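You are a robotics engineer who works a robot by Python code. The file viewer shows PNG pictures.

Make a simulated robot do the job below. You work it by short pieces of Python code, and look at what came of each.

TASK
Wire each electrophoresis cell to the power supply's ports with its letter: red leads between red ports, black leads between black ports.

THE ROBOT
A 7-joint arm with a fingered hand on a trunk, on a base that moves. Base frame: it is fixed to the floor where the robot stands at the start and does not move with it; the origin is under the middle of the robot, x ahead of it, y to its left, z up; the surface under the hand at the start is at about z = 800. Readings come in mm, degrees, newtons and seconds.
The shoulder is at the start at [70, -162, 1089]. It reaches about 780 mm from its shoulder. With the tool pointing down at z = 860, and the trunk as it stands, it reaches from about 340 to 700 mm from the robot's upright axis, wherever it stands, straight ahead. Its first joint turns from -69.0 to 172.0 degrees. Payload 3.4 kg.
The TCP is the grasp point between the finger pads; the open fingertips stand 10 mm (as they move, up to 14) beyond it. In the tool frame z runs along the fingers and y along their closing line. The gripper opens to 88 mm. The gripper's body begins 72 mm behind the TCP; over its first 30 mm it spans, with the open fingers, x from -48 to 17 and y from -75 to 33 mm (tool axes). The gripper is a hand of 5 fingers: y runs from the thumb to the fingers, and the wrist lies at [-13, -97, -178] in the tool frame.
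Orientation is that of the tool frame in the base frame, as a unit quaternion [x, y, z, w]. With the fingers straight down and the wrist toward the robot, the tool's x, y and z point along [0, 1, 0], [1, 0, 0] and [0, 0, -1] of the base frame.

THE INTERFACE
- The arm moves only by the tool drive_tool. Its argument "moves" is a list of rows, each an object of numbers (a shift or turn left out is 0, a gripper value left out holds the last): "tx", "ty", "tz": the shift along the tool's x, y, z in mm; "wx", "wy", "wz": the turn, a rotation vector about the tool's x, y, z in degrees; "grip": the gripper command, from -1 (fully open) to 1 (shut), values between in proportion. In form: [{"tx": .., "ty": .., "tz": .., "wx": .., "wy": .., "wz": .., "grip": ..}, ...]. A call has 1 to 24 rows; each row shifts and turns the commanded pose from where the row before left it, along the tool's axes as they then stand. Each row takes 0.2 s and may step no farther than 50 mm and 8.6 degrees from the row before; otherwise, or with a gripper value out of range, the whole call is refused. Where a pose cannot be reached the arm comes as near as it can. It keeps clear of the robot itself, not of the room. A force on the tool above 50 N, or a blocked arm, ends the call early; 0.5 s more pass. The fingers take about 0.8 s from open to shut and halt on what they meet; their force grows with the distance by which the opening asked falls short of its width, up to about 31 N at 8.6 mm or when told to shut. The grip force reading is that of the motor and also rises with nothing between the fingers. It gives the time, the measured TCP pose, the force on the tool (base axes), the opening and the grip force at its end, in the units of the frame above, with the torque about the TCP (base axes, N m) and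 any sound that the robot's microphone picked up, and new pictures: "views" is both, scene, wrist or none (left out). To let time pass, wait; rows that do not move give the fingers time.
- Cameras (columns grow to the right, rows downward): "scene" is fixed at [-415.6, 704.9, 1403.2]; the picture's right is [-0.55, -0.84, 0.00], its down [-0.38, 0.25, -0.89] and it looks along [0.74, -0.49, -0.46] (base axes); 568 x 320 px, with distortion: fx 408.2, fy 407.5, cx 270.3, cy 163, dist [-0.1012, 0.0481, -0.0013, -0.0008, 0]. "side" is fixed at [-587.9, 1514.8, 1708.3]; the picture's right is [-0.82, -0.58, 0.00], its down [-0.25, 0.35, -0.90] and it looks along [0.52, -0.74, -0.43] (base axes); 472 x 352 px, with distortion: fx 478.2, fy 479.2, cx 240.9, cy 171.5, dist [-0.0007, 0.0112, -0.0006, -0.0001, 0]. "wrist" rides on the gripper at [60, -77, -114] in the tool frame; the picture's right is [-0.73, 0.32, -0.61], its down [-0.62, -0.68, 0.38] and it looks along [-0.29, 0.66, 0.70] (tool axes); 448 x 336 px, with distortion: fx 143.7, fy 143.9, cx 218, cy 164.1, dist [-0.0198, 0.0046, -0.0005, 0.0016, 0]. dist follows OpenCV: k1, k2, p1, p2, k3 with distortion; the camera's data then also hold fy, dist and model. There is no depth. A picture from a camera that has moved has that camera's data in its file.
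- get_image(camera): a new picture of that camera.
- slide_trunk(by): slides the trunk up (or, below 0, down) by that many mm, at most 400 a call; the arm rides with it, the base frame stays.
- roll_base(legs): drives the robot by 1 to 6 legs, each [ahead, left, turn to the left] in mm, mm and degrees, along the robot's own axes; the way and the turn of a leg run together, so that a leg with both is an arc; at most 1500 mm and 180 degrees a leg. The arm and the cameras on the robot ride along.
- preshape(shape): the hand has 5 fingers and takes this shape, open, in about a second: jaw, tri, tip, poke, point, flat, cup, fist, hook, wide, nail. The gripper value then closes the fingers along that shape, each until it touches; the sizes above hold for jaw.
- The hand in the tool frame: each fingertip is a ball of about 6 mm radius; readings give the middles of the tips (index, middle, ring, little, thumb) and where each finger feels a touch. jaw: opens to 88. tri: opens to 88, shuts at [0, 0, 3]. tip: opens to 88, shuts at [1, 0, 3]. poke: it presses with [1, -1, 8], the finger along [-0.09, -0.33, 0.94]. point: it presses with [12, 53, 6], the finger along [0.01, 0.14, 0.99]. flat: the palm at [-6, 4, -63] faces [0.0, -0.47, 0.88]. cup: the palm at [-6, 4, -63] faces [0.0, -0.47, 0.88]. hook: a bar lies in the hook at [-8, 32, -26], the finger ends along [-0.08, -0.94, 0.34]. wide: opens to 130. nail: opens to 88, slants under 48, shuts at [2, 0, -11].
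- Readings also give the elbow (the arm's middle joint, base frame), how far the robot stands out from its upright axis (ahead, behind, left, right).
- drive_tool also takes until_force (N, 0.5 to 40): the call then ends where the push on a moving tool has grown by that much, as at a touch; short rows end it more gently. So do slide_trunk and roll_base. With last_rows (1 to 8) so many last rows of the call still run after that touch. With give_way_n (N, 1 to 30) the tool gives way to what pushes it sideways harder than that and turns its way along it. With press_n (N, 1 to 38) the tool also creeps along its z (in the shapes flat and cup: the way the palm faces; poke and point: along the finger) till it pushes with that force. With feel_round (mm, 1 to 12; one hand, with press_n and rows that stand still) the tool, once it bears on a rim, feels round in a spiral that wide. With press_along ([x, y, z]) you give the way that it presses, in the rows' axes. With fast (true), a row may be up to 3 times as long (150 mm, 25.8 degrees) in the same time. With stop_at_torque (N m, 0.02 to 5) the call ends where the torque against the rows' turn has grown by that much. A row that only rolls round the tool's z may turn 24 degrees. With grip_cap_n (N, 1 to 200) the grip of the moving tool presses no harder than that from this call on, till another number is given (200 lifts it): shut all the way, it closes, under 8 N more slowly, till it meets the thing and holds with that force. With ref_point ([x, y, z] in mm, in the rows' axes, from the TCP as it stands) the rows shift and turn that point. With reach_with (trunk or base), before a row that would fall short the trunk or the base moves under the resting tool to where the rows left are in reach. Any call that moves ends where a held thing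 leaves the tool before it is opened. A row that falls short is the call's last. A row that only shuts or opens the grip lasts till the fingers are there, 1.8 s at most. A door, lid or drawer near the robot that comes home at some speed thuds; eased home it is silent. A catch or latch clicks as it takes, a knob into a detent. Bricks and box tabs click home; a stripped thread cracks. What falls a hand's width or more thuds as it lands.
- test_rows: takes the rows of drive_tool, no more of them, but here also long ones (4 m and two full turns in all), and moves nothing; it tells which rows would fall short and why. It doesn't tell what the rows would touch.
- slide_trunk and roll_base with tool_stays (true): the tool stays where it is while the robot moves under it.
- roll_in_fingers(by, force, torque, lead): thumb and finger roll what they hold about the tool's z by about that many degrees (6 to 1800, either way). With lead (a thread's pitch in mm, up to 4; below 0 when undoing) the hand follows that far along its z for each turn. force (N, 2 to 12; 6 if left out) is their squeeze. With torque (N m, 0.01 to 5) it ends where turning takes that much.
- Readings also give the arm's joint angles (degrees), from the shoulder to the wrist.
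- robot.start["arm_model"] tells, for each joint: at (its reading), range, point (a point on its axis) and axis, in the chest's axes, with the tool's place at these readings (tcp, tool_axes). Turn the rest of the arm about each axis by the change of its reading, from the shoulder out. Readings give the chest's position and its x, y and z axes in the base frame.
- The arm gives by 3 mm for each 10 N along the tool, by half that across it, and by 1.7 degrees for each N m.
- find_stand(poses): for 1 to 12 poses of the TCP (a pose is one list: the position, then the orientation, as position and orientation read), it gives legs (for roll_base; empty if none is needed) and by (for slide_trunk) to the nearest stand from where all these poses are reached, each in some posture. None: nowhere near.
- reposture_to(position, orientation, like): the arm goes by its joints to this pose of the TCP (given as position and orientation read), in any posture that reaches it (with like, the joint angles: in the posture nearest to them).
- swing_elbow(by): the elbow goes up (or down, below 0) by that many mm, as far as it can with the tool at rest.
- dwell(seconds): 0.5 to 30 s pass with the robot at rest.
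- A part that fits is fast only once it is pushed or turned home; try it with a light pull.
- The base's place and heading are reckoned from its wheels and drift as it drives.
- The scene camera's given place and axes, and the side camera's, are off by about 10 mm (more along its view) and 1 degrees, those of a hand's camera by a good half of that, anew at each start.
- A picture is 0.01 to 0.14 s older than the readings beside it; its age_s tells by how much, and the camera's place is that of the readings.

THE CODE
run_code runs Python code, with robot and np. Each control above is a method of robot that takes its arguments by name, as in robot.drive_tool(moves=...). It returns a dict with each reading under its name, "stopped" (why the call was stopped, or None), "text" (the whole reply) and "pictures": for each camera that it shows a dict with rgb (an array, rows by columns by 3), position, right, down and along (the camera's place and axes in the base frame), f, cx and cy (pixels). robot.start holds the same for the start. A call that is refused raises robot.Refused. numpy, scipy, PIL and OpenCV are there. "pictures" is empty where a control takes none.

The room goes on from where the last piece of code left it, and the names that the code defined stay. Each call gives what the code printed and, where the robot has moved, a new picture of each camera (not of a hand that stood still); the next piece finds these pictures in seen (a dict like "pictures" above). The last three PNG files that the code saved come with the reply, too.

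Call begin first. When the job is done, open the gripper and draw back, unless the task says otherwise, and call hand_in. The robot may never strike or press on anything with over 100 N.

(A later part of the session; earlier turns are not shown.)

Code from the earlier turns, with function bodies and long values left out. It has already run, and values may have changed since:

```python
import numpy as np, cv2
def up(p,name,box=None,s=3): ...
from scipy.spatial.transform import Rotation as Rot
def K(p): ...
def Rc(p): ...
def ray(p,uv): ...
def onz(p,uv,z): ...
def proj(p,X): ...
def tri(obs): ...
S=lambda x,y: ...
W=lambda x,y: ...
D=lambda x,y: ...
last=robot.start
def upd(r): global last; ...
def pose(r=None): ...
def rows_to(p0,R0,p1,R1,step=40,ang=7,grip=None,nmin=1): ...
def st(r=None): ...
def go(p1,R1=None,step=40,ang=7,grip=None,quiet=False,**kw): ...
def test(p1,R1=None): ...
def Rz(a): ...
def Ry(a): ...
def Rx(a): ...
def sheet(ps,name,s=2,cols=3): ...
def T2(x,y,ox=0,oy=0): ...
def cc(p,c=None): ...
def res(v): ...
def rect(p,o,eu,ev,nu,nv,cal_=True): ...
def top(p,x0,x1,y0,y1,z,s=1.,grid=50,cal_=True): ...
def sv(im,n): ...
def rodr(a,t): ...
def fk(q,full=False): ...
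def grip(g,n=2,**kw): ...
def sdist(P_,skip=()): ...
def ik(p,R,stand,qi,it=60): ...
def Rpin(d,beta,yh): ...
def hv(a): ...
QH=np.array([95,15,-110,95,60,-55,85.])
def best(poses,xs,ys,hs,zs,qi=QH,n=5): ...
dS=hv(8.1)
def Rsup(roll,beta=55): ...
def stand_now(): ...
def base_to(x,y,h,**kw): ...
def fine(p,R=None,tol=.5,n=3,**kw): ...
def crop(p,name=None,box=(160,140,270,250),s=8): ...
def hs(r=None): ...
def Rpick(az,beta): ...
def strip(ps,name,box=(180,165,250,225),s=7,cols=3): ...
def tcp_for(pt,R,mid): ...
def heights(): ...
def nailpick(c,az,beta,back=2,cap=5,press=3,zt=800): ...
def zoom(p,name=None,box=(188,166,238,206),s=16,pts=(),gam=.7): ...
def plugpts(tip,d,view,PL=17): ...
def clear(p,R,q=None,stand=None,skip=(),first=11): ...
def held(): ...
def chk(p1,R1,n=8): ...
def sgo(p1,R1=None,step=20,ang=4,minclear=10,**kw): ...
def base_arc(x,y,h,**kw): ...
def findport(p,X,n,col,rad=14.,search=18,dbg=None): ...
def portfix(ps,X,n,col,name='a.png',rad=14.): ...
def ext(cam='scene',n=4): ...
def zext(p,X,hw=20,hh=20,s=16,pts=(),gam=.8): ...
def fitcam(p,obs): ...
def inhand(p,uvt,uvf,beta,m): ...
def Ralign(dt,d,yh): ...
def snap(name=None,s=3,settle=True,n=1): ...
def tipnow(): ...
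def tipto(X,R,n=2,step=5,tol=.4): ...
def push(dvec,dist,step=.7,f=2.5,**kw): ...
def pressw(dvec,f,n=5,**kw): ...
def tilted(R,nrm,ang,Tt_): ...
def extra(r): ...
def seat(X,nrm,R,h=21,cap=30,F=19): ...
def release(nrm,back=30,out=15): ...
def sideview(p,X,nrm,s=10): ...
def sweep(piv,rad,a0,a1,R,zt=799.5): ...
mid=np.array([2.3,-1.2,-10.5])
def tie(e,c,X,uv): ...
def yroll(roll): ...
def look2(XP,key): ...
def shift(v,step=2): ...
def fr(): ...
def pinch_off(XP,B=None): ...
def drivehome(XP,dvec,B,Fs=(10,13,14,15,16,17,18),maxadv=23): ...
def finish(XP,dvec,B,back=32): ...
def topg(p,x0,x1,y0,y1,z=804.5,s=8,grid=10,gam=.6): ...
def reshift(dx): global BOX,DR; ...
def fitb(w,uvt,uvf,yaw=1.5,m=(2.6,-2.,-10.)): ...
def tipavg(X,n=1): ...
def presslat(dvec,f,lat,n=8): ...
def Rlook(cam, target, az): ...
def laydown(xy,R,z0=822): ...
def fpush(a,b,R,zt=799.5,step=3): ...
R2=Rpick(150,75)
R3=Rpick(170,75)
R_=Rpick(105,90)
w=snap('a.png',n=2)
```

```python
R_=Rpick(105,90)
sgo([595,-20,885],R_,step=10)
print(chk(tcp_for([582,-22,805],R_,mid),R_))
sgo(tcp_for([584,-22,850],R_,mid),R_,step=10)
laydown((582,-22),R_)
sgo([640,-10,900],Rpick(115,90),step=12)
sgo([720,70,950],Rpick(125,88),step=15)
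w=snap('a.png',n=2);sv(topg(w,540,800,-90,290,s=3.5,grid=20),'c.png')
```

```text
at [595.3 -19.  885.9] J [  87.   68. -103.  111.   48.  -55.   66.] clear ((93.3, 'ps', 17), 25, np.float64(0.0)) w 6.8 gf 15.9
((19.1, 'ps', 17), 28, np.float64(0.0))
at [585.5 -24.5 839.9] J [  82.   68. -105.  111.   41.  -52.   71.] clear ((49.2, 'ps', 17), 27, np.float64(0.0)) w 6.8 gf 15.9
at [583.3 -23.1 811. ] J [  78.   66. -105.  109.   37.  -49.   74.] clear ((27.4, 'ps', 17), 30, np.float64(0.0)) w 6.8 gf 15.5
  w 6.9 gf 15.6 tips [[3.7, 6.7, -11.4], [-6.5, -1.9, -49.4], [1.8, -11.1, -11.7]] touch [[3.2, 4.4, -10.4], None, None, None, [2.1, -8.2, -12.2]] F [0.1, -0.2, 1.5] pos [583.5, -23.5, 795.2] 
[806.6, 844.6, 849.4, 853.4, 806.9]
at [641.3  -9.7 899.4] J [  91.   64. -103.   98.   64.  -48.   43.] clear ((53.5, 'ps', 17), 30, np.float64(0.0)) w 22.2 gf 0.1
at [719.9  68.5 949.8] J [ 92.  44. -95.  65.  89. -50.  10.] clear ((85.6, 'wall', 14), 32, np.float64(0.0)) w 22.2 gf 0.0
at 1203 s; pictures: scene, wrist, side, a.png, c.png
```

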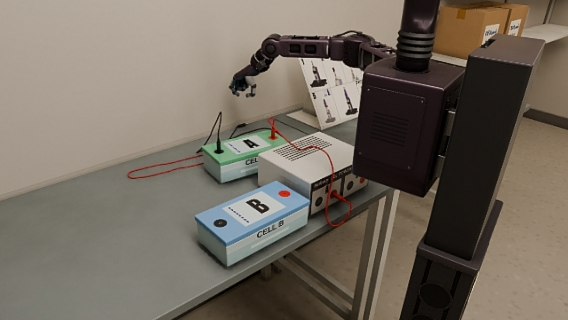

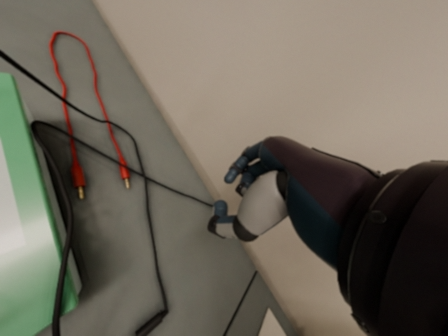

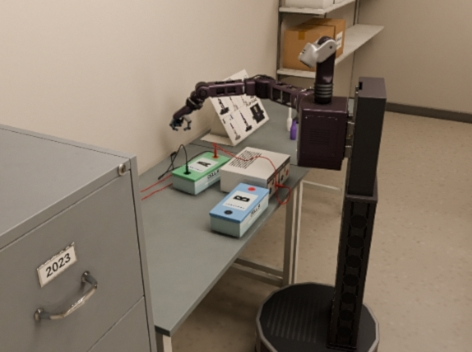

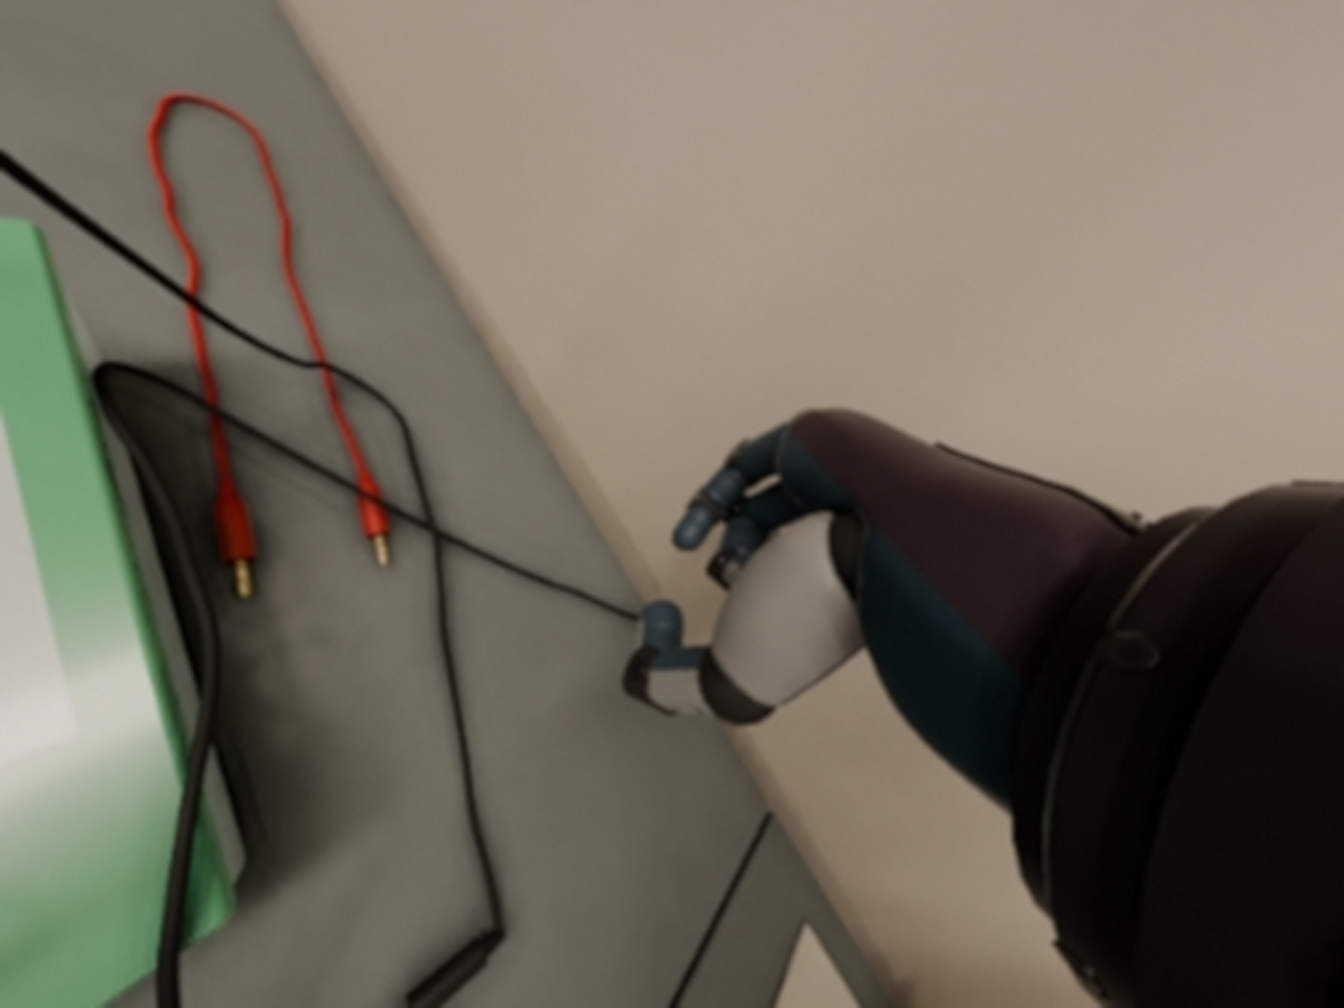

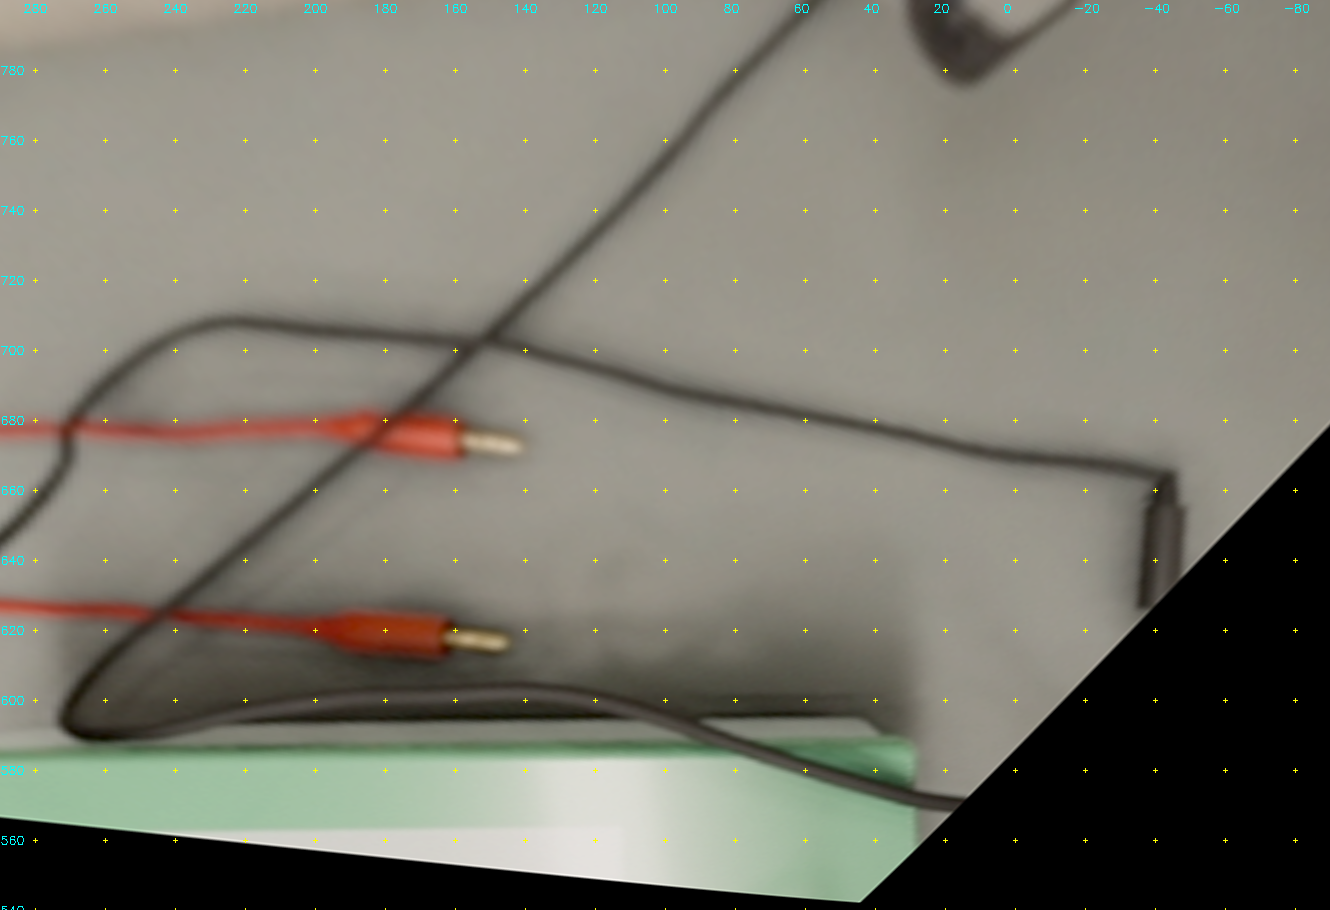

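```python
R_=Rpick(175,80)
ps=[(tcp_for([641,-42,805],R_,mid),R_),(tcp_for([641,-42,850],R_,mid),R_)]
o=best(ps,[-20,20,50],[-40,20,80],[20,35,50],[1130,1190],qi=np.array(last['joint angles']),n=14)
```

```text
(np.float64(27.0), (50, -40, 35, 1190), (1.2, 'card', 21), [array([ 55.,  58., -81.,  58., 130., -53., -72.]), array([ 62.,  64., -84.,  66., 128., -54., -66.])])
(np.float64(23.5), (50, 20, 35, 1190), (10.1, 'card', 21), [array([ 52.,  64., -81.,  55., 136., -57., -81.]), array([ 60.,  69., -85.,  64., 134., -57., -74.])])
(np.float64(23.4), (50, -40, 35, 1130), (-2.6, 'card', 21), [array([ 64.,  65., -85.,  68., 128., -55., -64.]), array([ 71.,  68., -87.,  73., 126., -58., -58.])])
(np.float64(20.1), (50, -40, 20, 1190), (5.5, 'card', 21), [array([ 63.,  34., -83.,  41., 124., -61., -73.]), array([ 68.,  40., -86.,  52., 123., -61., -66.])])
(np.float64(19.9), (50, 20, 35, 1130), (6.4, 'card', 21), [array([ 62.,  71., -86.,  66., 133., -58., -72.]), array([ 70.,  74., -88.,  71., 131., -61., -66.])])
(np.float64(19.5), (20, -40, 35, 1190), (10.0, 'card', 21), [array([ 57.,  51., -79.,  41., 131., -62., -79.]), array([ 63.,  57., -82.,  52., 129., -61., -71.])])
(np.float64(19.4), (50, -40, 50, 1130), (0.4, 'card', 21), [array([ 61.,  85., -95.,  74., 145., -48., -75.]), array([ 71.,  90., -96.,  79., 137., -52., -66.])])
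(np.float64(19.3), (20, -40, 50, 1130), (6.9, 'card', 21), [array([ 57.,  80., -88.,  62., 145., -55., -77.]), array([ 68.,  85., -92.,  68., 139., -58., -70.])])
(np.float64(18.6), (50, -40, 20, 1130), (0.6, 'card', 21), [array([ 70.,  41., -87.,  55., 123., -61., -64.]), array([ 76.,  45., -89.,  61., 123., -62., -58.])])
(np.float64(18.1), (50, 80, 35, 1190), (21.0, 'card', 21), [array([ 49.,  67., -79.,  49., 141., -63., -90.]), array([ 57.,  73., -85.,  58., 139., -63., -84.])])
(np.float64(18.0), (20, -40, 35, 1130), (5.3, 'card', 21), [array([ 65.,  59., -83.,  55., 129., -61., -69.]), array([ 72.,  63., -86.,  61., 128., -63., -63.])])
(np.float64(17.8), (20, -40, 50, 1190), (11.3, 'card', 21), [array([ 42.,  72., -75.,  51., 146., -55., -84.]), array([ 53.,  78., -85.,  60., 146., -55., -79.])])
(np.float64(16.8), (50, 20, 20, 1190), (13.0, 'card', 21), [array([ 62.,  40., -83.,  41., 127., -64., -80.]), array([ 67.,  46., -86.,  52., 126., -64., -72.])])
(np.float64(15.4), (50, 20, 20, 1130), (8.3, 'card', 21), [array([ 69.,  48., -87.,  55., 126., -64., -70.]), array([ 75.,  51., -89.,  61., 126., -66., -65.])])
at 1203 s; pictures: none, as the robot has not moved
```

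```python
sgo([670,-20,900],Rpick(150,88),step=15)
for az,be in [(172,80),(172,85),(170,88)]:
    R_=Rpick(az,be);print(az,be,chk(tcp_for([642,-42,805],R_,mid),R_),test(tcp_for([642,-42,798],R_,mid),R_)[:50])
R_=Rpick(172,85)
sgo([660,-40,850],R_,step=12)
w=snap('a.png',n=2);sv(topg(w,550,690,-90,40,s=7),'c.png')
```

```text
pos [668.4 -17.6 901.7] F [-0.4  0.5  0.3] w 22.2 gf 0.1 J [ 81.  58. -87.  71. 108. -52. -33.] stop None
   err 3.3 mm 0.1 deg
at [668.4 -17.6 901.7] J [ 81.  58. -87.  71. 108. -52. -33.] clear ((49.8, 'card', 21), 29, np.float64(0.0)) w 22.2 gf 0.1
172 80 ((22.7, 'card', 22), 9, np.float64(0.0)) every row is in reach
fingertips at the last pose,
172 85 ((26.6, 'card', 22), 17, np.float64(0.0)) every row is in reach
fingertips at the last pose,
170 88 ((29.3, 'card', 22), 23, np.float64(0.0)) every row is in reach
fingertips at the last pose,
at [660.7 -40.7 850.1] J [ 72.  49. -80.  46. 122. -70. -73.] clear ((24.4, 'card', 21), 12, np.float64(0.0)) w 22.2 gf 0.0
at 1207 s; pictures: scene, wrist, side, a.png, c.png
```

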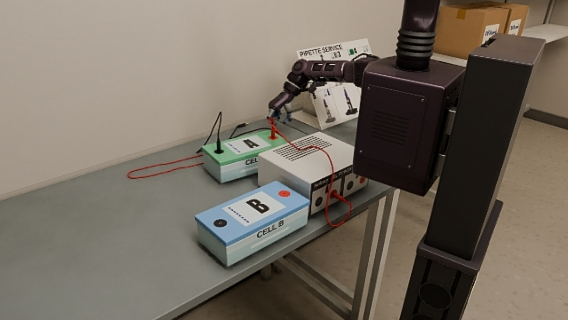

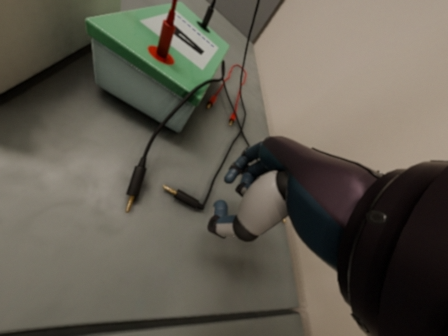

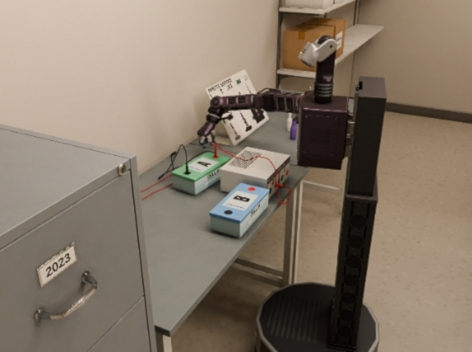

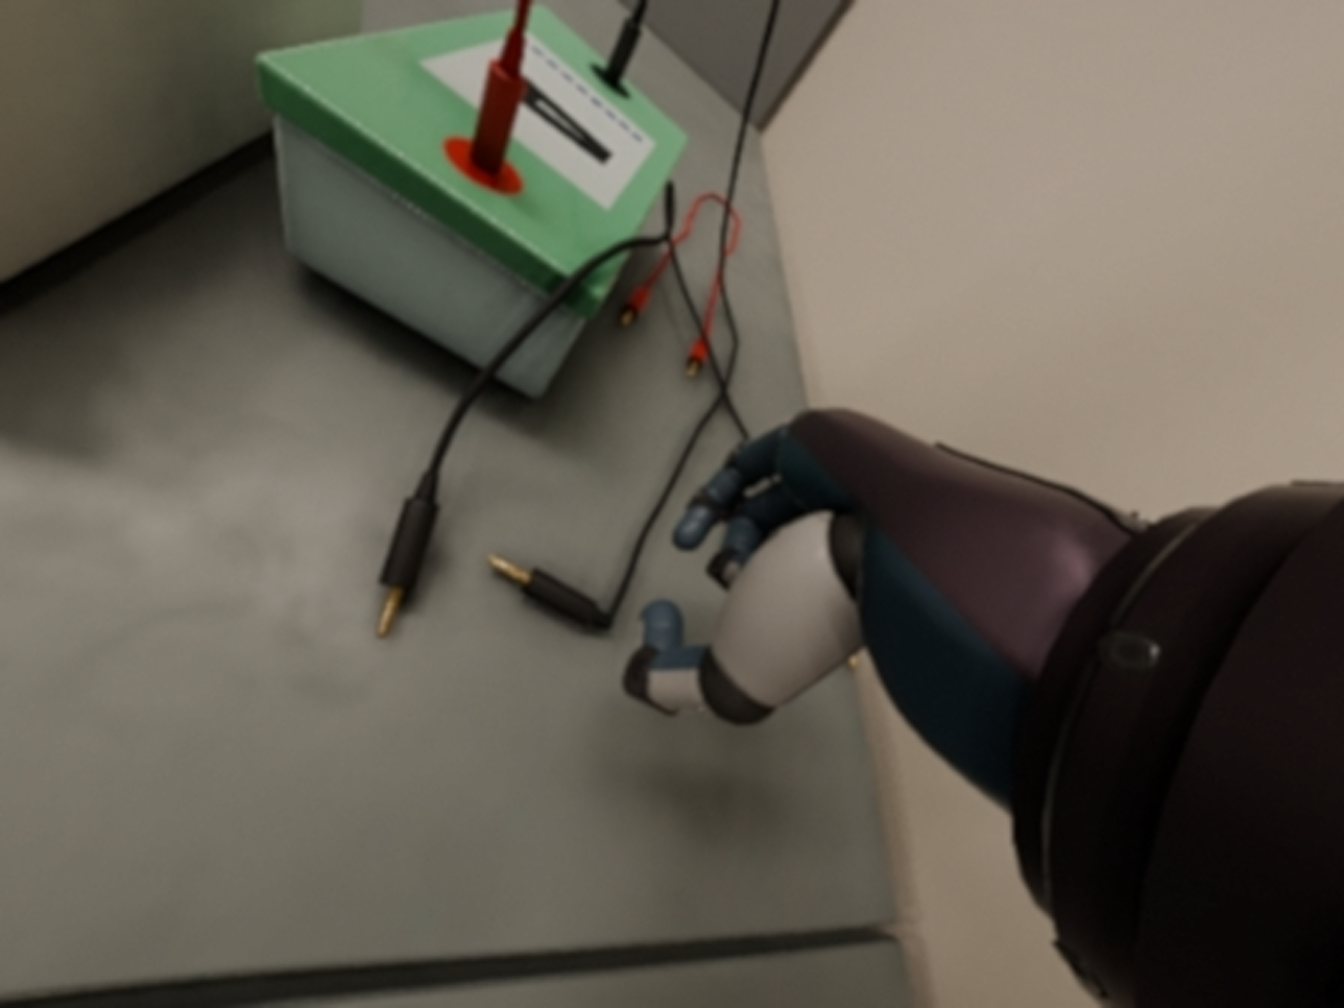

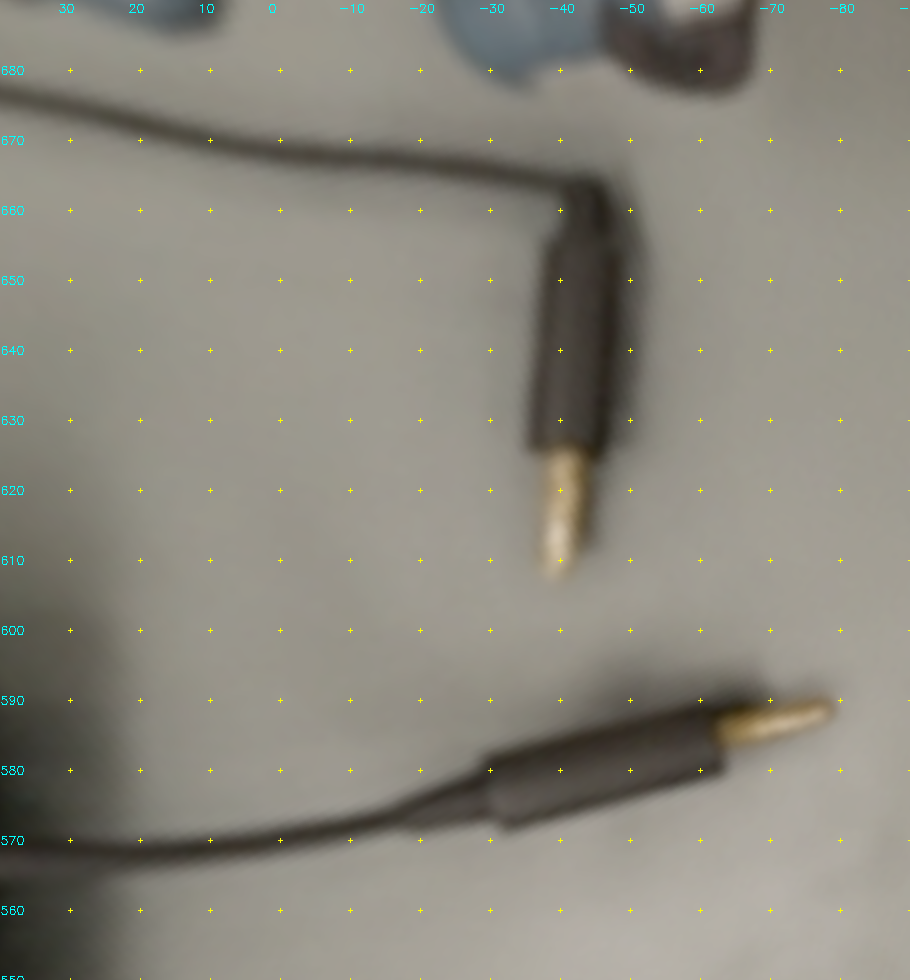

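```python
nailpick((640.5,-42),174,81,back=2,zt=799)
assert held()
grip(1,3,grip_cap_n=16);hs()
shift([0,0,20],4)
sgo([660,0,900],Rpick(155,80),step=10)
sgo([670,70,1000],Rpick(140,78),step=12)
upd(robot.slide_trunk(by=90));hs()
w=snap('a.png',n=2);e=ext(n=2);zoom(e,'b.png',box=(160,30,310,200),s=6)
```

```text
approach err [ 0.1 -0.  -1.4]
pos [644.4 -39.7 795.7] F [-0.8  0.   0.7] w 22.6 gf 0.0 J [ 66.  44. -78.  36. 123. -72. -80.] stop stopped in row 13: the force on the tool changed by as much as was asked; the commanded pose now lies on the row's line, as far along as the tool got
   err 9.6 mm 0.4 deg
  w 22.0 gf 0.0 tips [[2.4, 17.1, -11.8], [-7.4, -2.9, -40.4], [1.7, -17.0, -12.4]] touch [[-0.1, 15.0, -5.7], None, None, None, [-2.5, -12.6, -4.7]] F [0.21, 0.0, 2.45] pos [644.0, -40.0, 795.4] 
[807.4, 834.2, 839.3, 842.7, 808.0]
  w 8.1 gf 4.9 tips [[2.9, 7.5, -10.6], [-6.6, -2.6, -47.7], [1.3, -11.6, -12.6]] touch [[3.7, 4.8, -10.6], None, None, None, [1.1, -8.4, -9.9]] F [0.23, -0.06, 2.88] pos [643.2, -40.6, 795.0] 
[805.9, 841.2, 844.5, 846.7, 807.7]
  w 8.1 gf 4.7 tips [[2.9, 7.5, -10.6], [-6.7, -2.4, -48.5], [1.3, -11.6, -12.6]] touch [[2.6, 5.7, -10.0], None, None, None, [0.8, -7.7, -9.5]] F [-1.09, -1.1, 4.32] pos [643.2, -40.5, 794.9] 
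  w 7.2 gf 15.8 tips [[3.1, 7.1, -10.9], [-6.7, -2.2, -48.6], [1.1, -12.0, -13.5]] touch [[2.7, 3.7, -10.9], None, None, None, [2.4, -8.0, -12.5]] F [-0.5, -0.46, 4.28] pos [643.6, -40.5, 794.6] 
at [658.1   0.8 900.2] J [ 76.  53. -79.  62. 114. -62. -41.] clear ((28.2, 'card', 22), 9, np.float64(0.0)) w 6.4 gf 7.4
at [670.1  68.5 999.7] J [ 90.  49. -83.  69. 104. -61.  -8.] clear ((57.9, 'card', 21), 20, np.float64(0.0)) w 6.4 gf 7.2
  w 6.4 gf 6.8 tips [[3.1, 7.1, -10.9], [-6.7, -2.2, -48.6], [2.1, -12.1, -12.0]] touch [[2.7, 3.6, -11.4], None, None, None, [2.8, -8.0, -11.8]] F [0.6, -0.2, 1.2] pos [670.0, 68.7, 1089.5]
at 1226 s; pictures: scene, wrist, side, a.png, b.png
```

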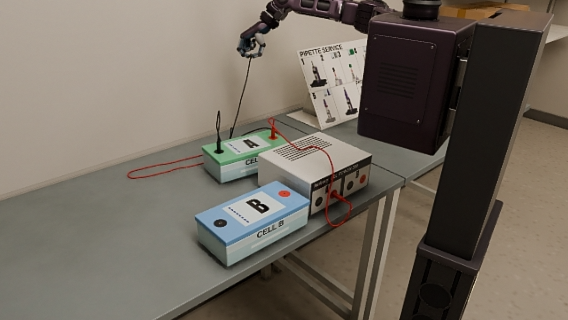

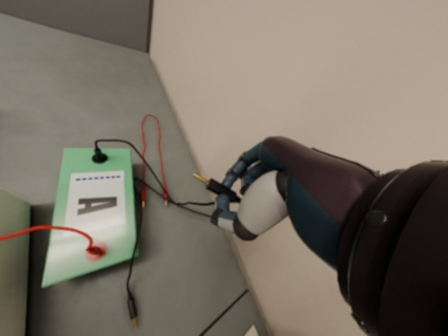

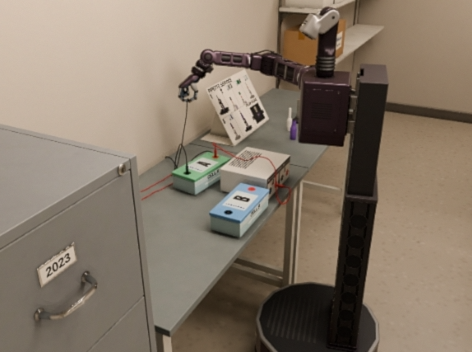

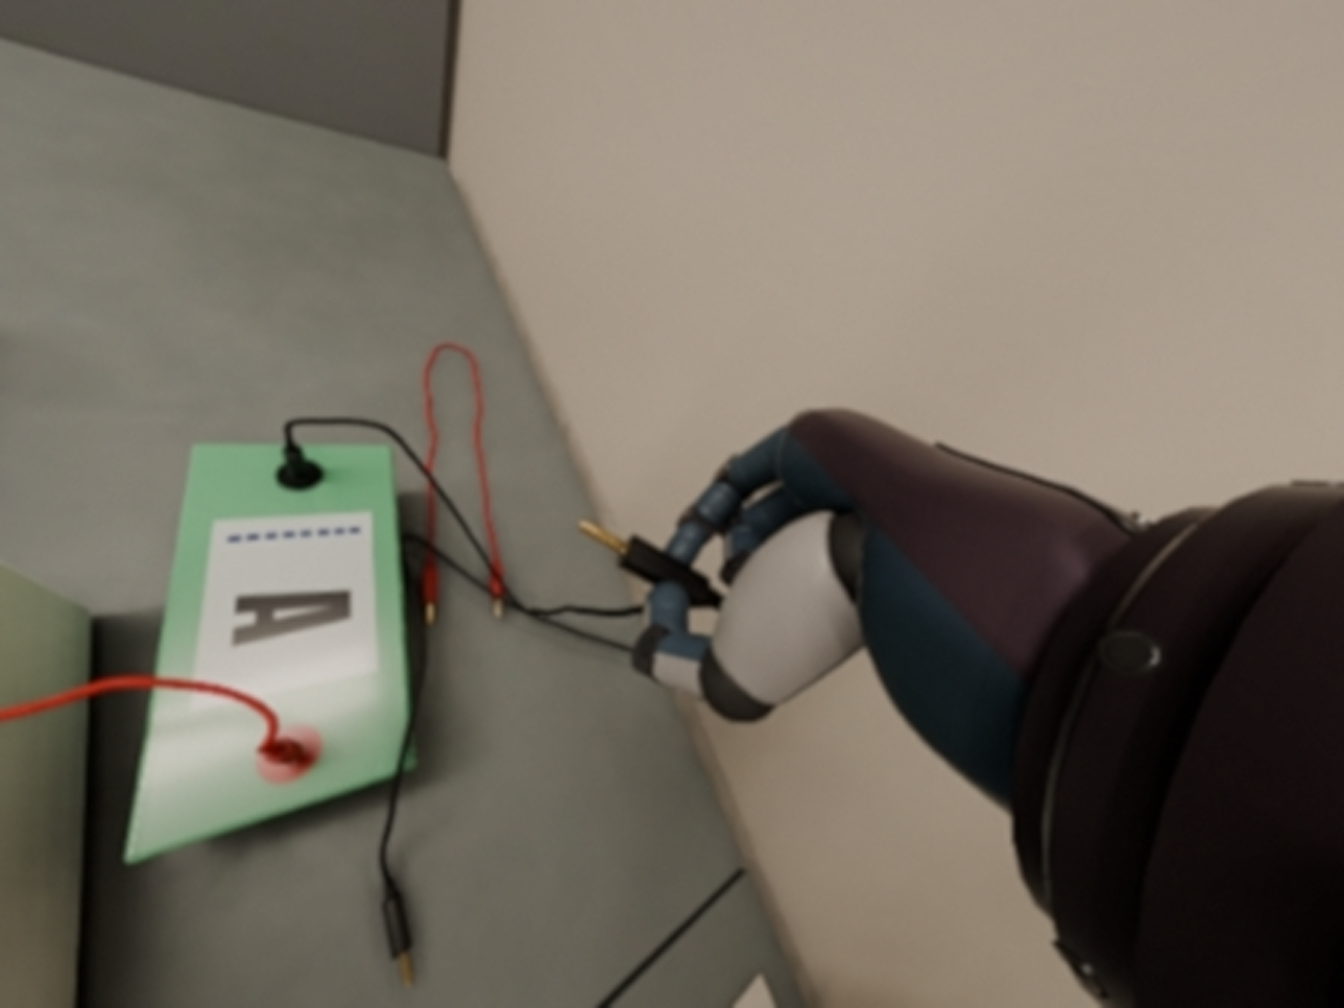

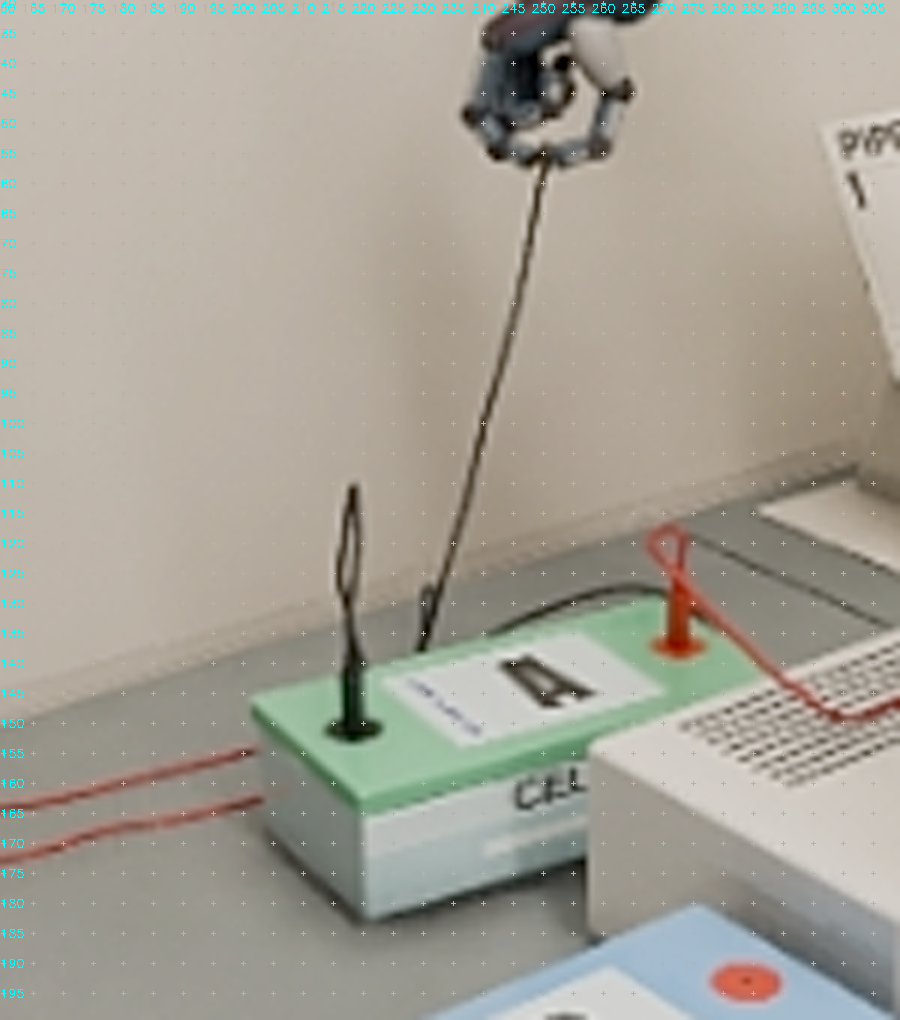

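```python
upd(robot.slide_trunk(by=60));print(stand_now())
sgo([610,150,1210],Rpick(120,78),step=12);hs()
w=snap('a.png',n=2);e=ext(n=2);zoom(e,'b.png',box=(160,0,310,200),s=5)
```

```text
(18.6, 55.9, 21.7, 1287.5)
at [ 610.8  149.9 1210.8] J [103.  46. -90.  92.  83. -63.  46.] clear ((125.3, 'wall', 14), 22, np.float64(0.0)) w 5.9 gf 7.3
  w 5.9 gf 7.3 tips [[2.5, 8.5, -10.1], [-6.7, -2.2, -48.6], [2.1, -12.1, -12.0]] touch [[3.2, 3.5, -10.5], None, None, None, [2.3, -7.6, -11.6]] F [0.6, -0.3, -0.2] pos [610.8, 149.9, 1210.8]
at 1230 s; pictures: scene, wrist, side, a.png, b.png
```

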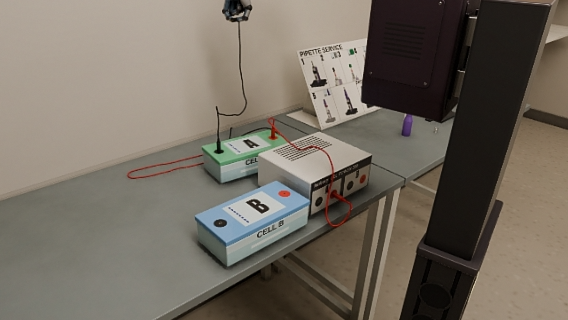

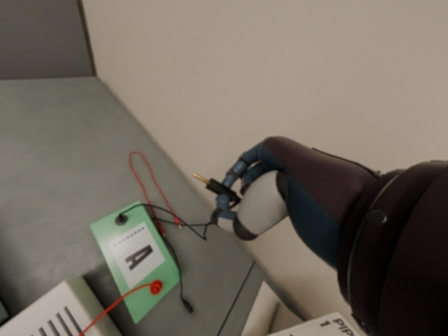

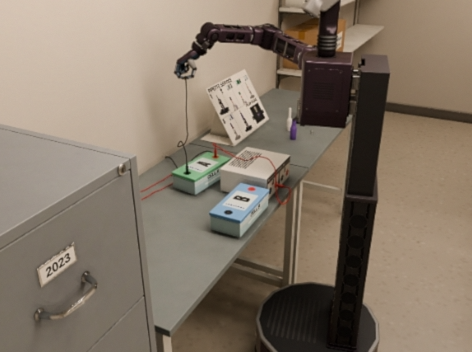

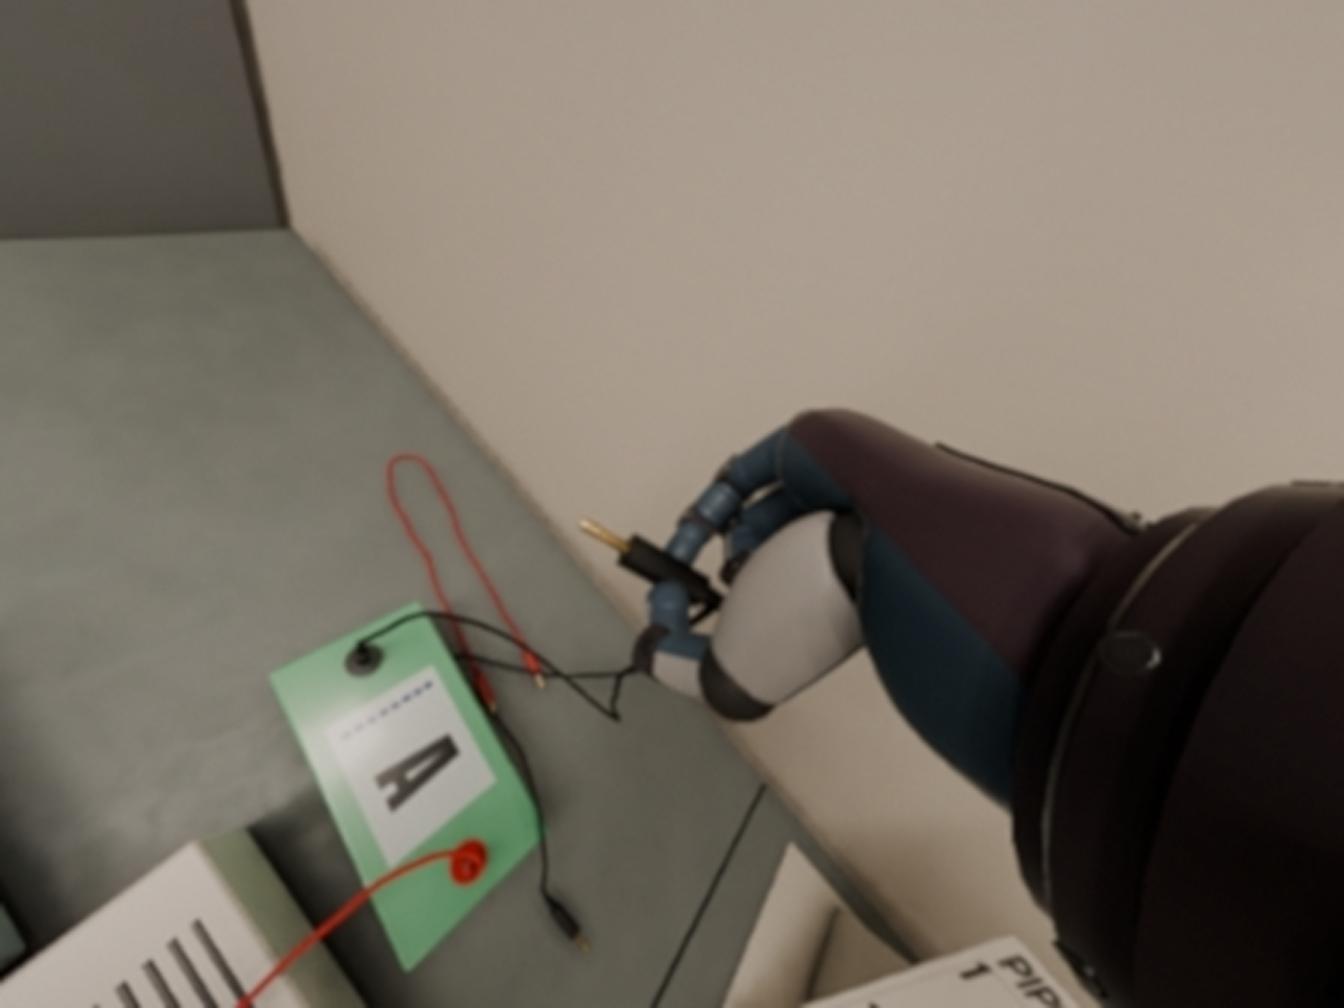

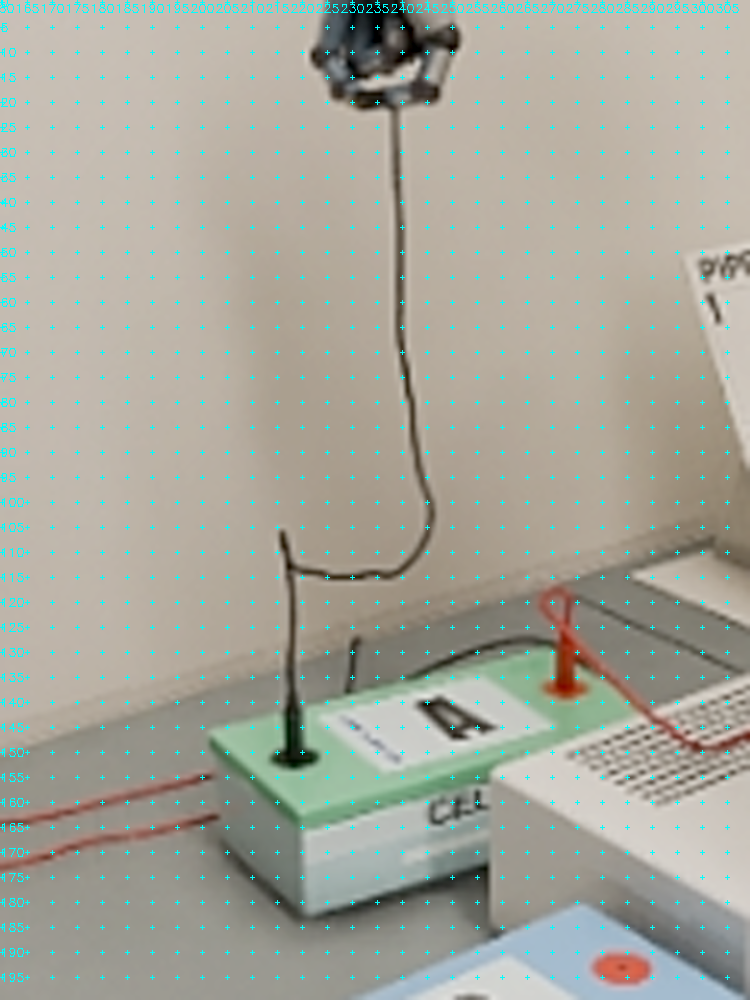

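```python
base_arc(-150,185,11);hs()
e=ext(n=1);zoom(e,'a.png',box=(180,0,380,230),s=4)
base_arc(-320,305,0);hs()
e=ext(n=1);zoom(e,'b.png',box=(180,0,380,230),s=4)
print(stand_now(),last['joint angles'])
```

```text
base [-151.4, 182.2, 11.0] None tcp [451.8, 163.9, 1211.7] w 6.8
  w 6.8 gf 7.1 tips [[3.0, 8.4, -10.7], [-6.7, -2.2, -48.6], [2.1, -12.1, -12.0]] touch [[3.1, 4.5, -11.4], None, None, None, [2.0, -8.4, -12.4]] F [0.6, 0.7, -0.7] pos [451.8, 163.9, 1211.7] 
base [-318.2, 311.2, 0.2] None tcp [270.5, 174.7, 1209.5] w 6.8
  w 6.8 gf 7.7 tips [[3.0, 8.4, -10.7], [-6.7, -2.2, -48.6], [2.1, -12.1, -12.0]] touch [[3.2, 4.1, -11.9], None, None, None, [1.2, -6.9, -12.3]] F [0.3, -0.2, 0.1] pos [270.5, 174.7, 1209.5] 
(-318.2, 311.2, 0.2, 1291.0) [102.5, 45.7, -90.5, 92.1, 83.1, -62.9, 45.6]
at 1235 s; pictures: scene, wrist, side, a.png, b.png
```

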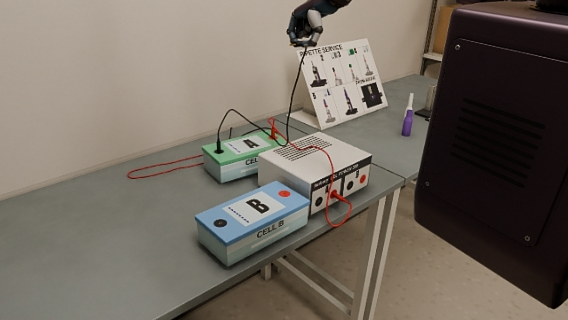

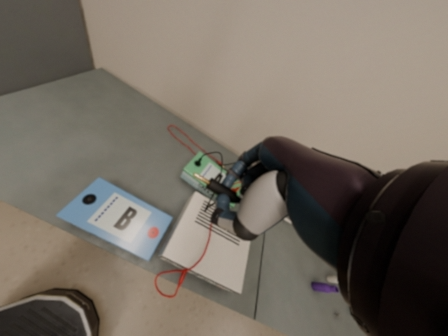

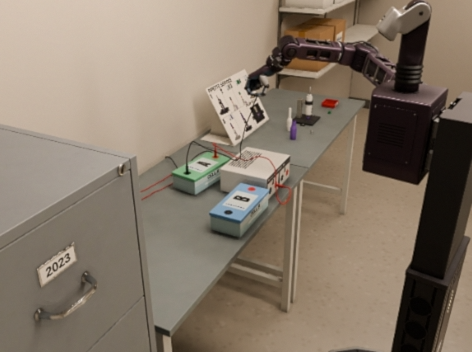

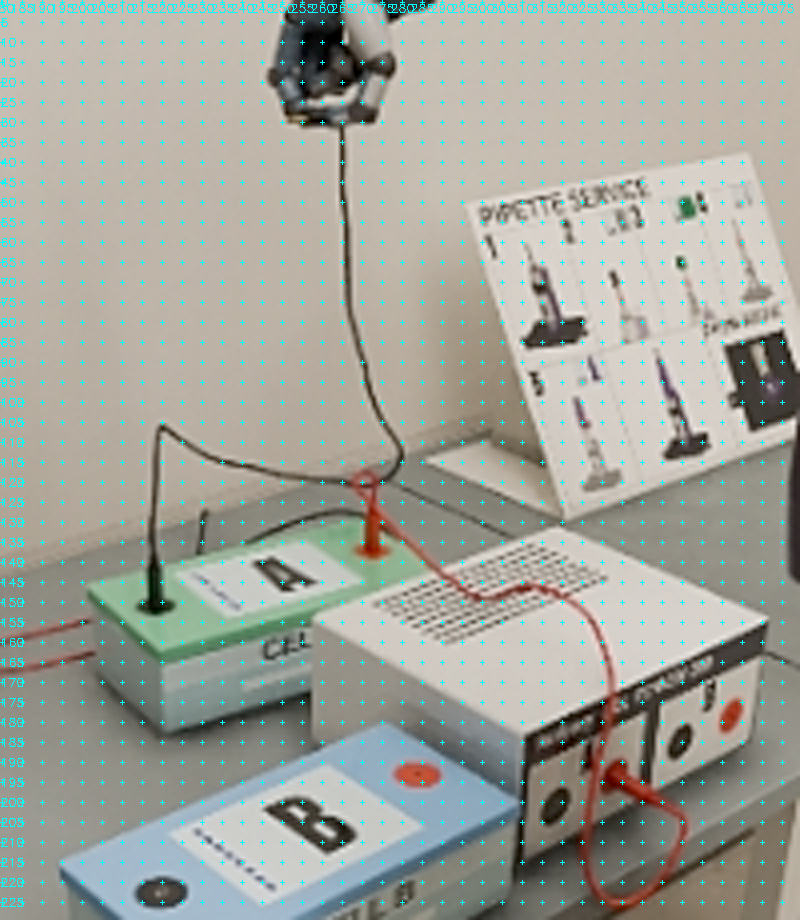

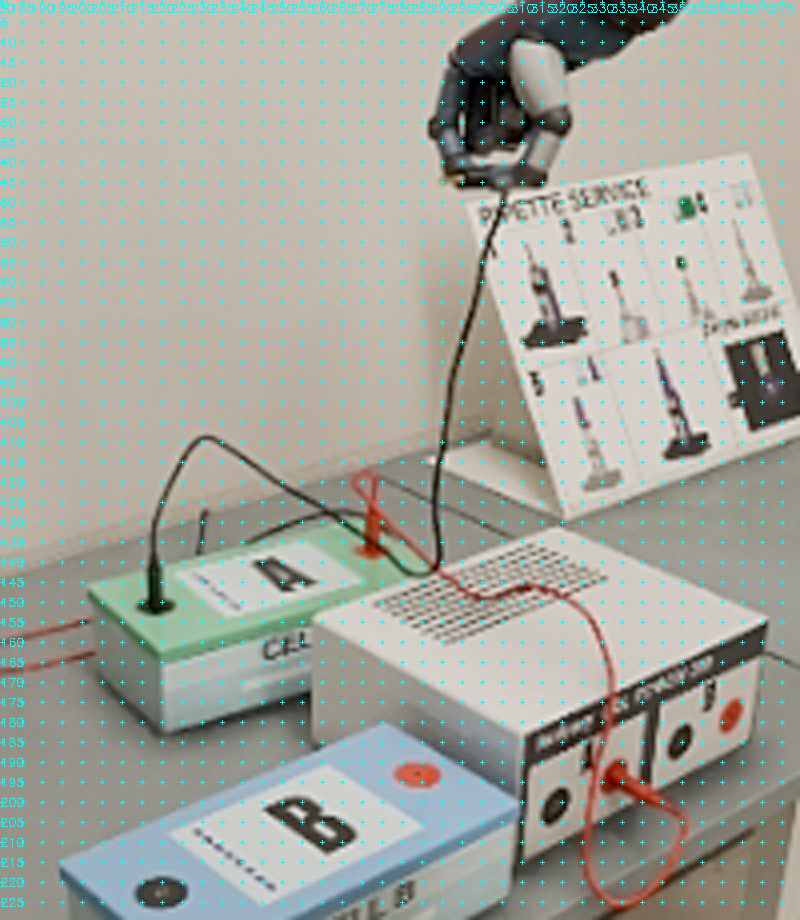

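```python
reshift([0,0])
w=snap(n=2);zoom(w,'a.png',box=(180,160,240,210),s=14)
def Rs_(b,roll=42): return Ralign([np.sin(np.radians(b)),0,np.cos(np.radians(b))],dS,yroll(roll))
Rs=Rs_(78)
p0,R0=pose()
rv=Rot.from_matrix(R0.T@Rs).as_rotvec();print(np.degrees(rv))
Rm=R0@Rot.from_rotvec(rv*.5).as_matrix()
print(chk(np.array([200,185,1150.]),Rm),test([200,185,1150],Rm)[:100])
print(chk(np.array([130,190,1060.]),Rs,16),test([130,190,1060],Rs)[:300])
q,e_,m=ik(np.array([190,137,830.]),Rs,stand_now(),QH,30);print(q,e_,m)
```

```text
[14.  33.  90.7]
((306.3, 'ps', 14), 16, np.float64(0.0)) every row is in reach
fingertips at the last pose, as now bent (base frame): [[209.0, 179.0, 1157.0]
((236.0, 'ps', 14), 14, np.float64(0.0)) every row is in reach
fingertips at the last pose, as now bent (base frame): [[132.0, 178.0, 1063.0], [117.0, 159.0, 1095.0], [102.0, 157.0, 1099.0], [92.0, 155.0, 1101.0], [129.0, 192.0, 1077.0]]
[  63.3   42.  -103.3   76.9   72.8  -45.6  133.1] 2.1832338878272404e-13 35.440773050362075
at 1237 s; pictures: scene, wrist, side, a.png
```

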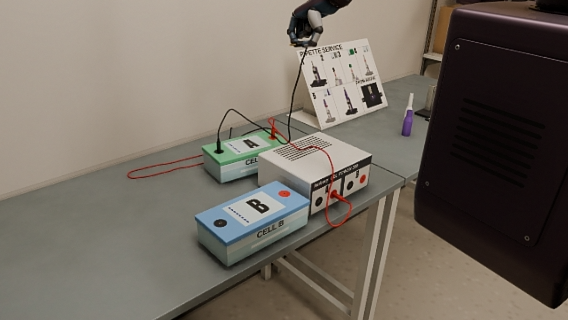

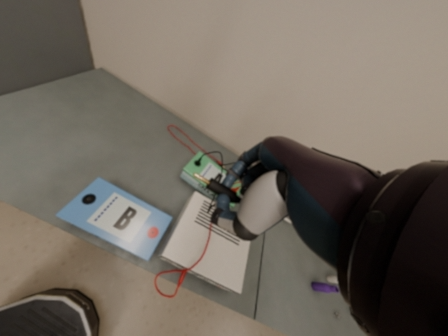

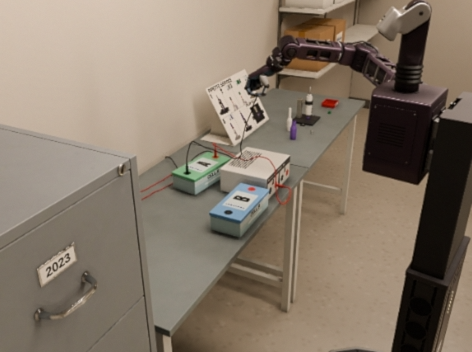

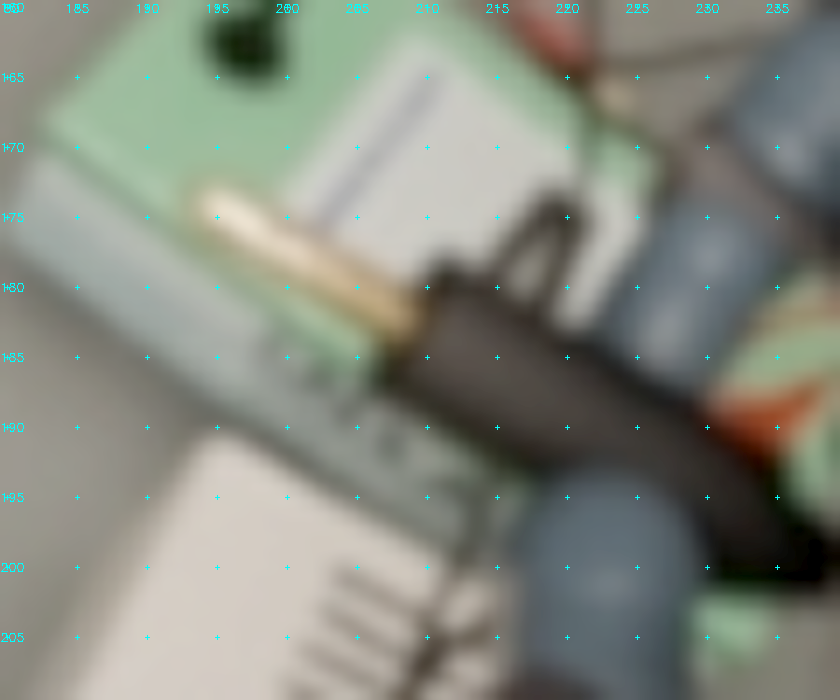

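```python
print(fitb(w,(193.6,173.6),(209.2,183.1)))
sgo([200,180,1150],Rm,step=12,ang=4)
sgo([130,175,1060],Rs,step=12,ang=4)
e=ext(n=1);zoom(e,'a.png',box=(200,60,400,260),s=4)
sgo([120,175,960],Rs,step=12)
e=ext(n=1);zoom(e,'b.png',box=(200,60,400,260),s=4)
wa=snap('c.png',n=3)
```

```text
beta 76.5 [37.3 -2.1 -0.9] {'yaw': 1.7, 'pin': 17.6, 'front': 18.2, 'off': -1.3}
(array([37.3, -2.1, -0.9]), array([1. , 0. , 0.2]), np.float64(76.5))
pos [ 199.   183.  1150.7] F [-0.1  0.   0.5] w 6.8 gf 6.9 J [ 105.   49. -101.  109.   80.  -71.  106.] stop None
   err 3.2 mm 0.2 deg
at [ 199.   183.  1150.7] J [ 105.   49. -101.  109.   80.  -71.  106.] clear ((306.4, 'ps', 14), 16, np.float64(0.0)) w 6.8 gf 6.9
at [ 129.4  173.2 1058.6] J [ 100.   55. -111.  120.   83.  -68.  156.] clear ((237.0, 'ps', 14), 12, np.float64(0.0)) w 6.8 gf 7.6
at [121.5 175.1 959.4] J [  84.   52. -114.  115.   66.  -58.  160.] clear ((160.1, 'ps', 14), 13, np.float64(0.0)) w 6.3 gf 7.0
at 1245 s; pictures: scene, wrist, side, a.png, b.png, c.png
```

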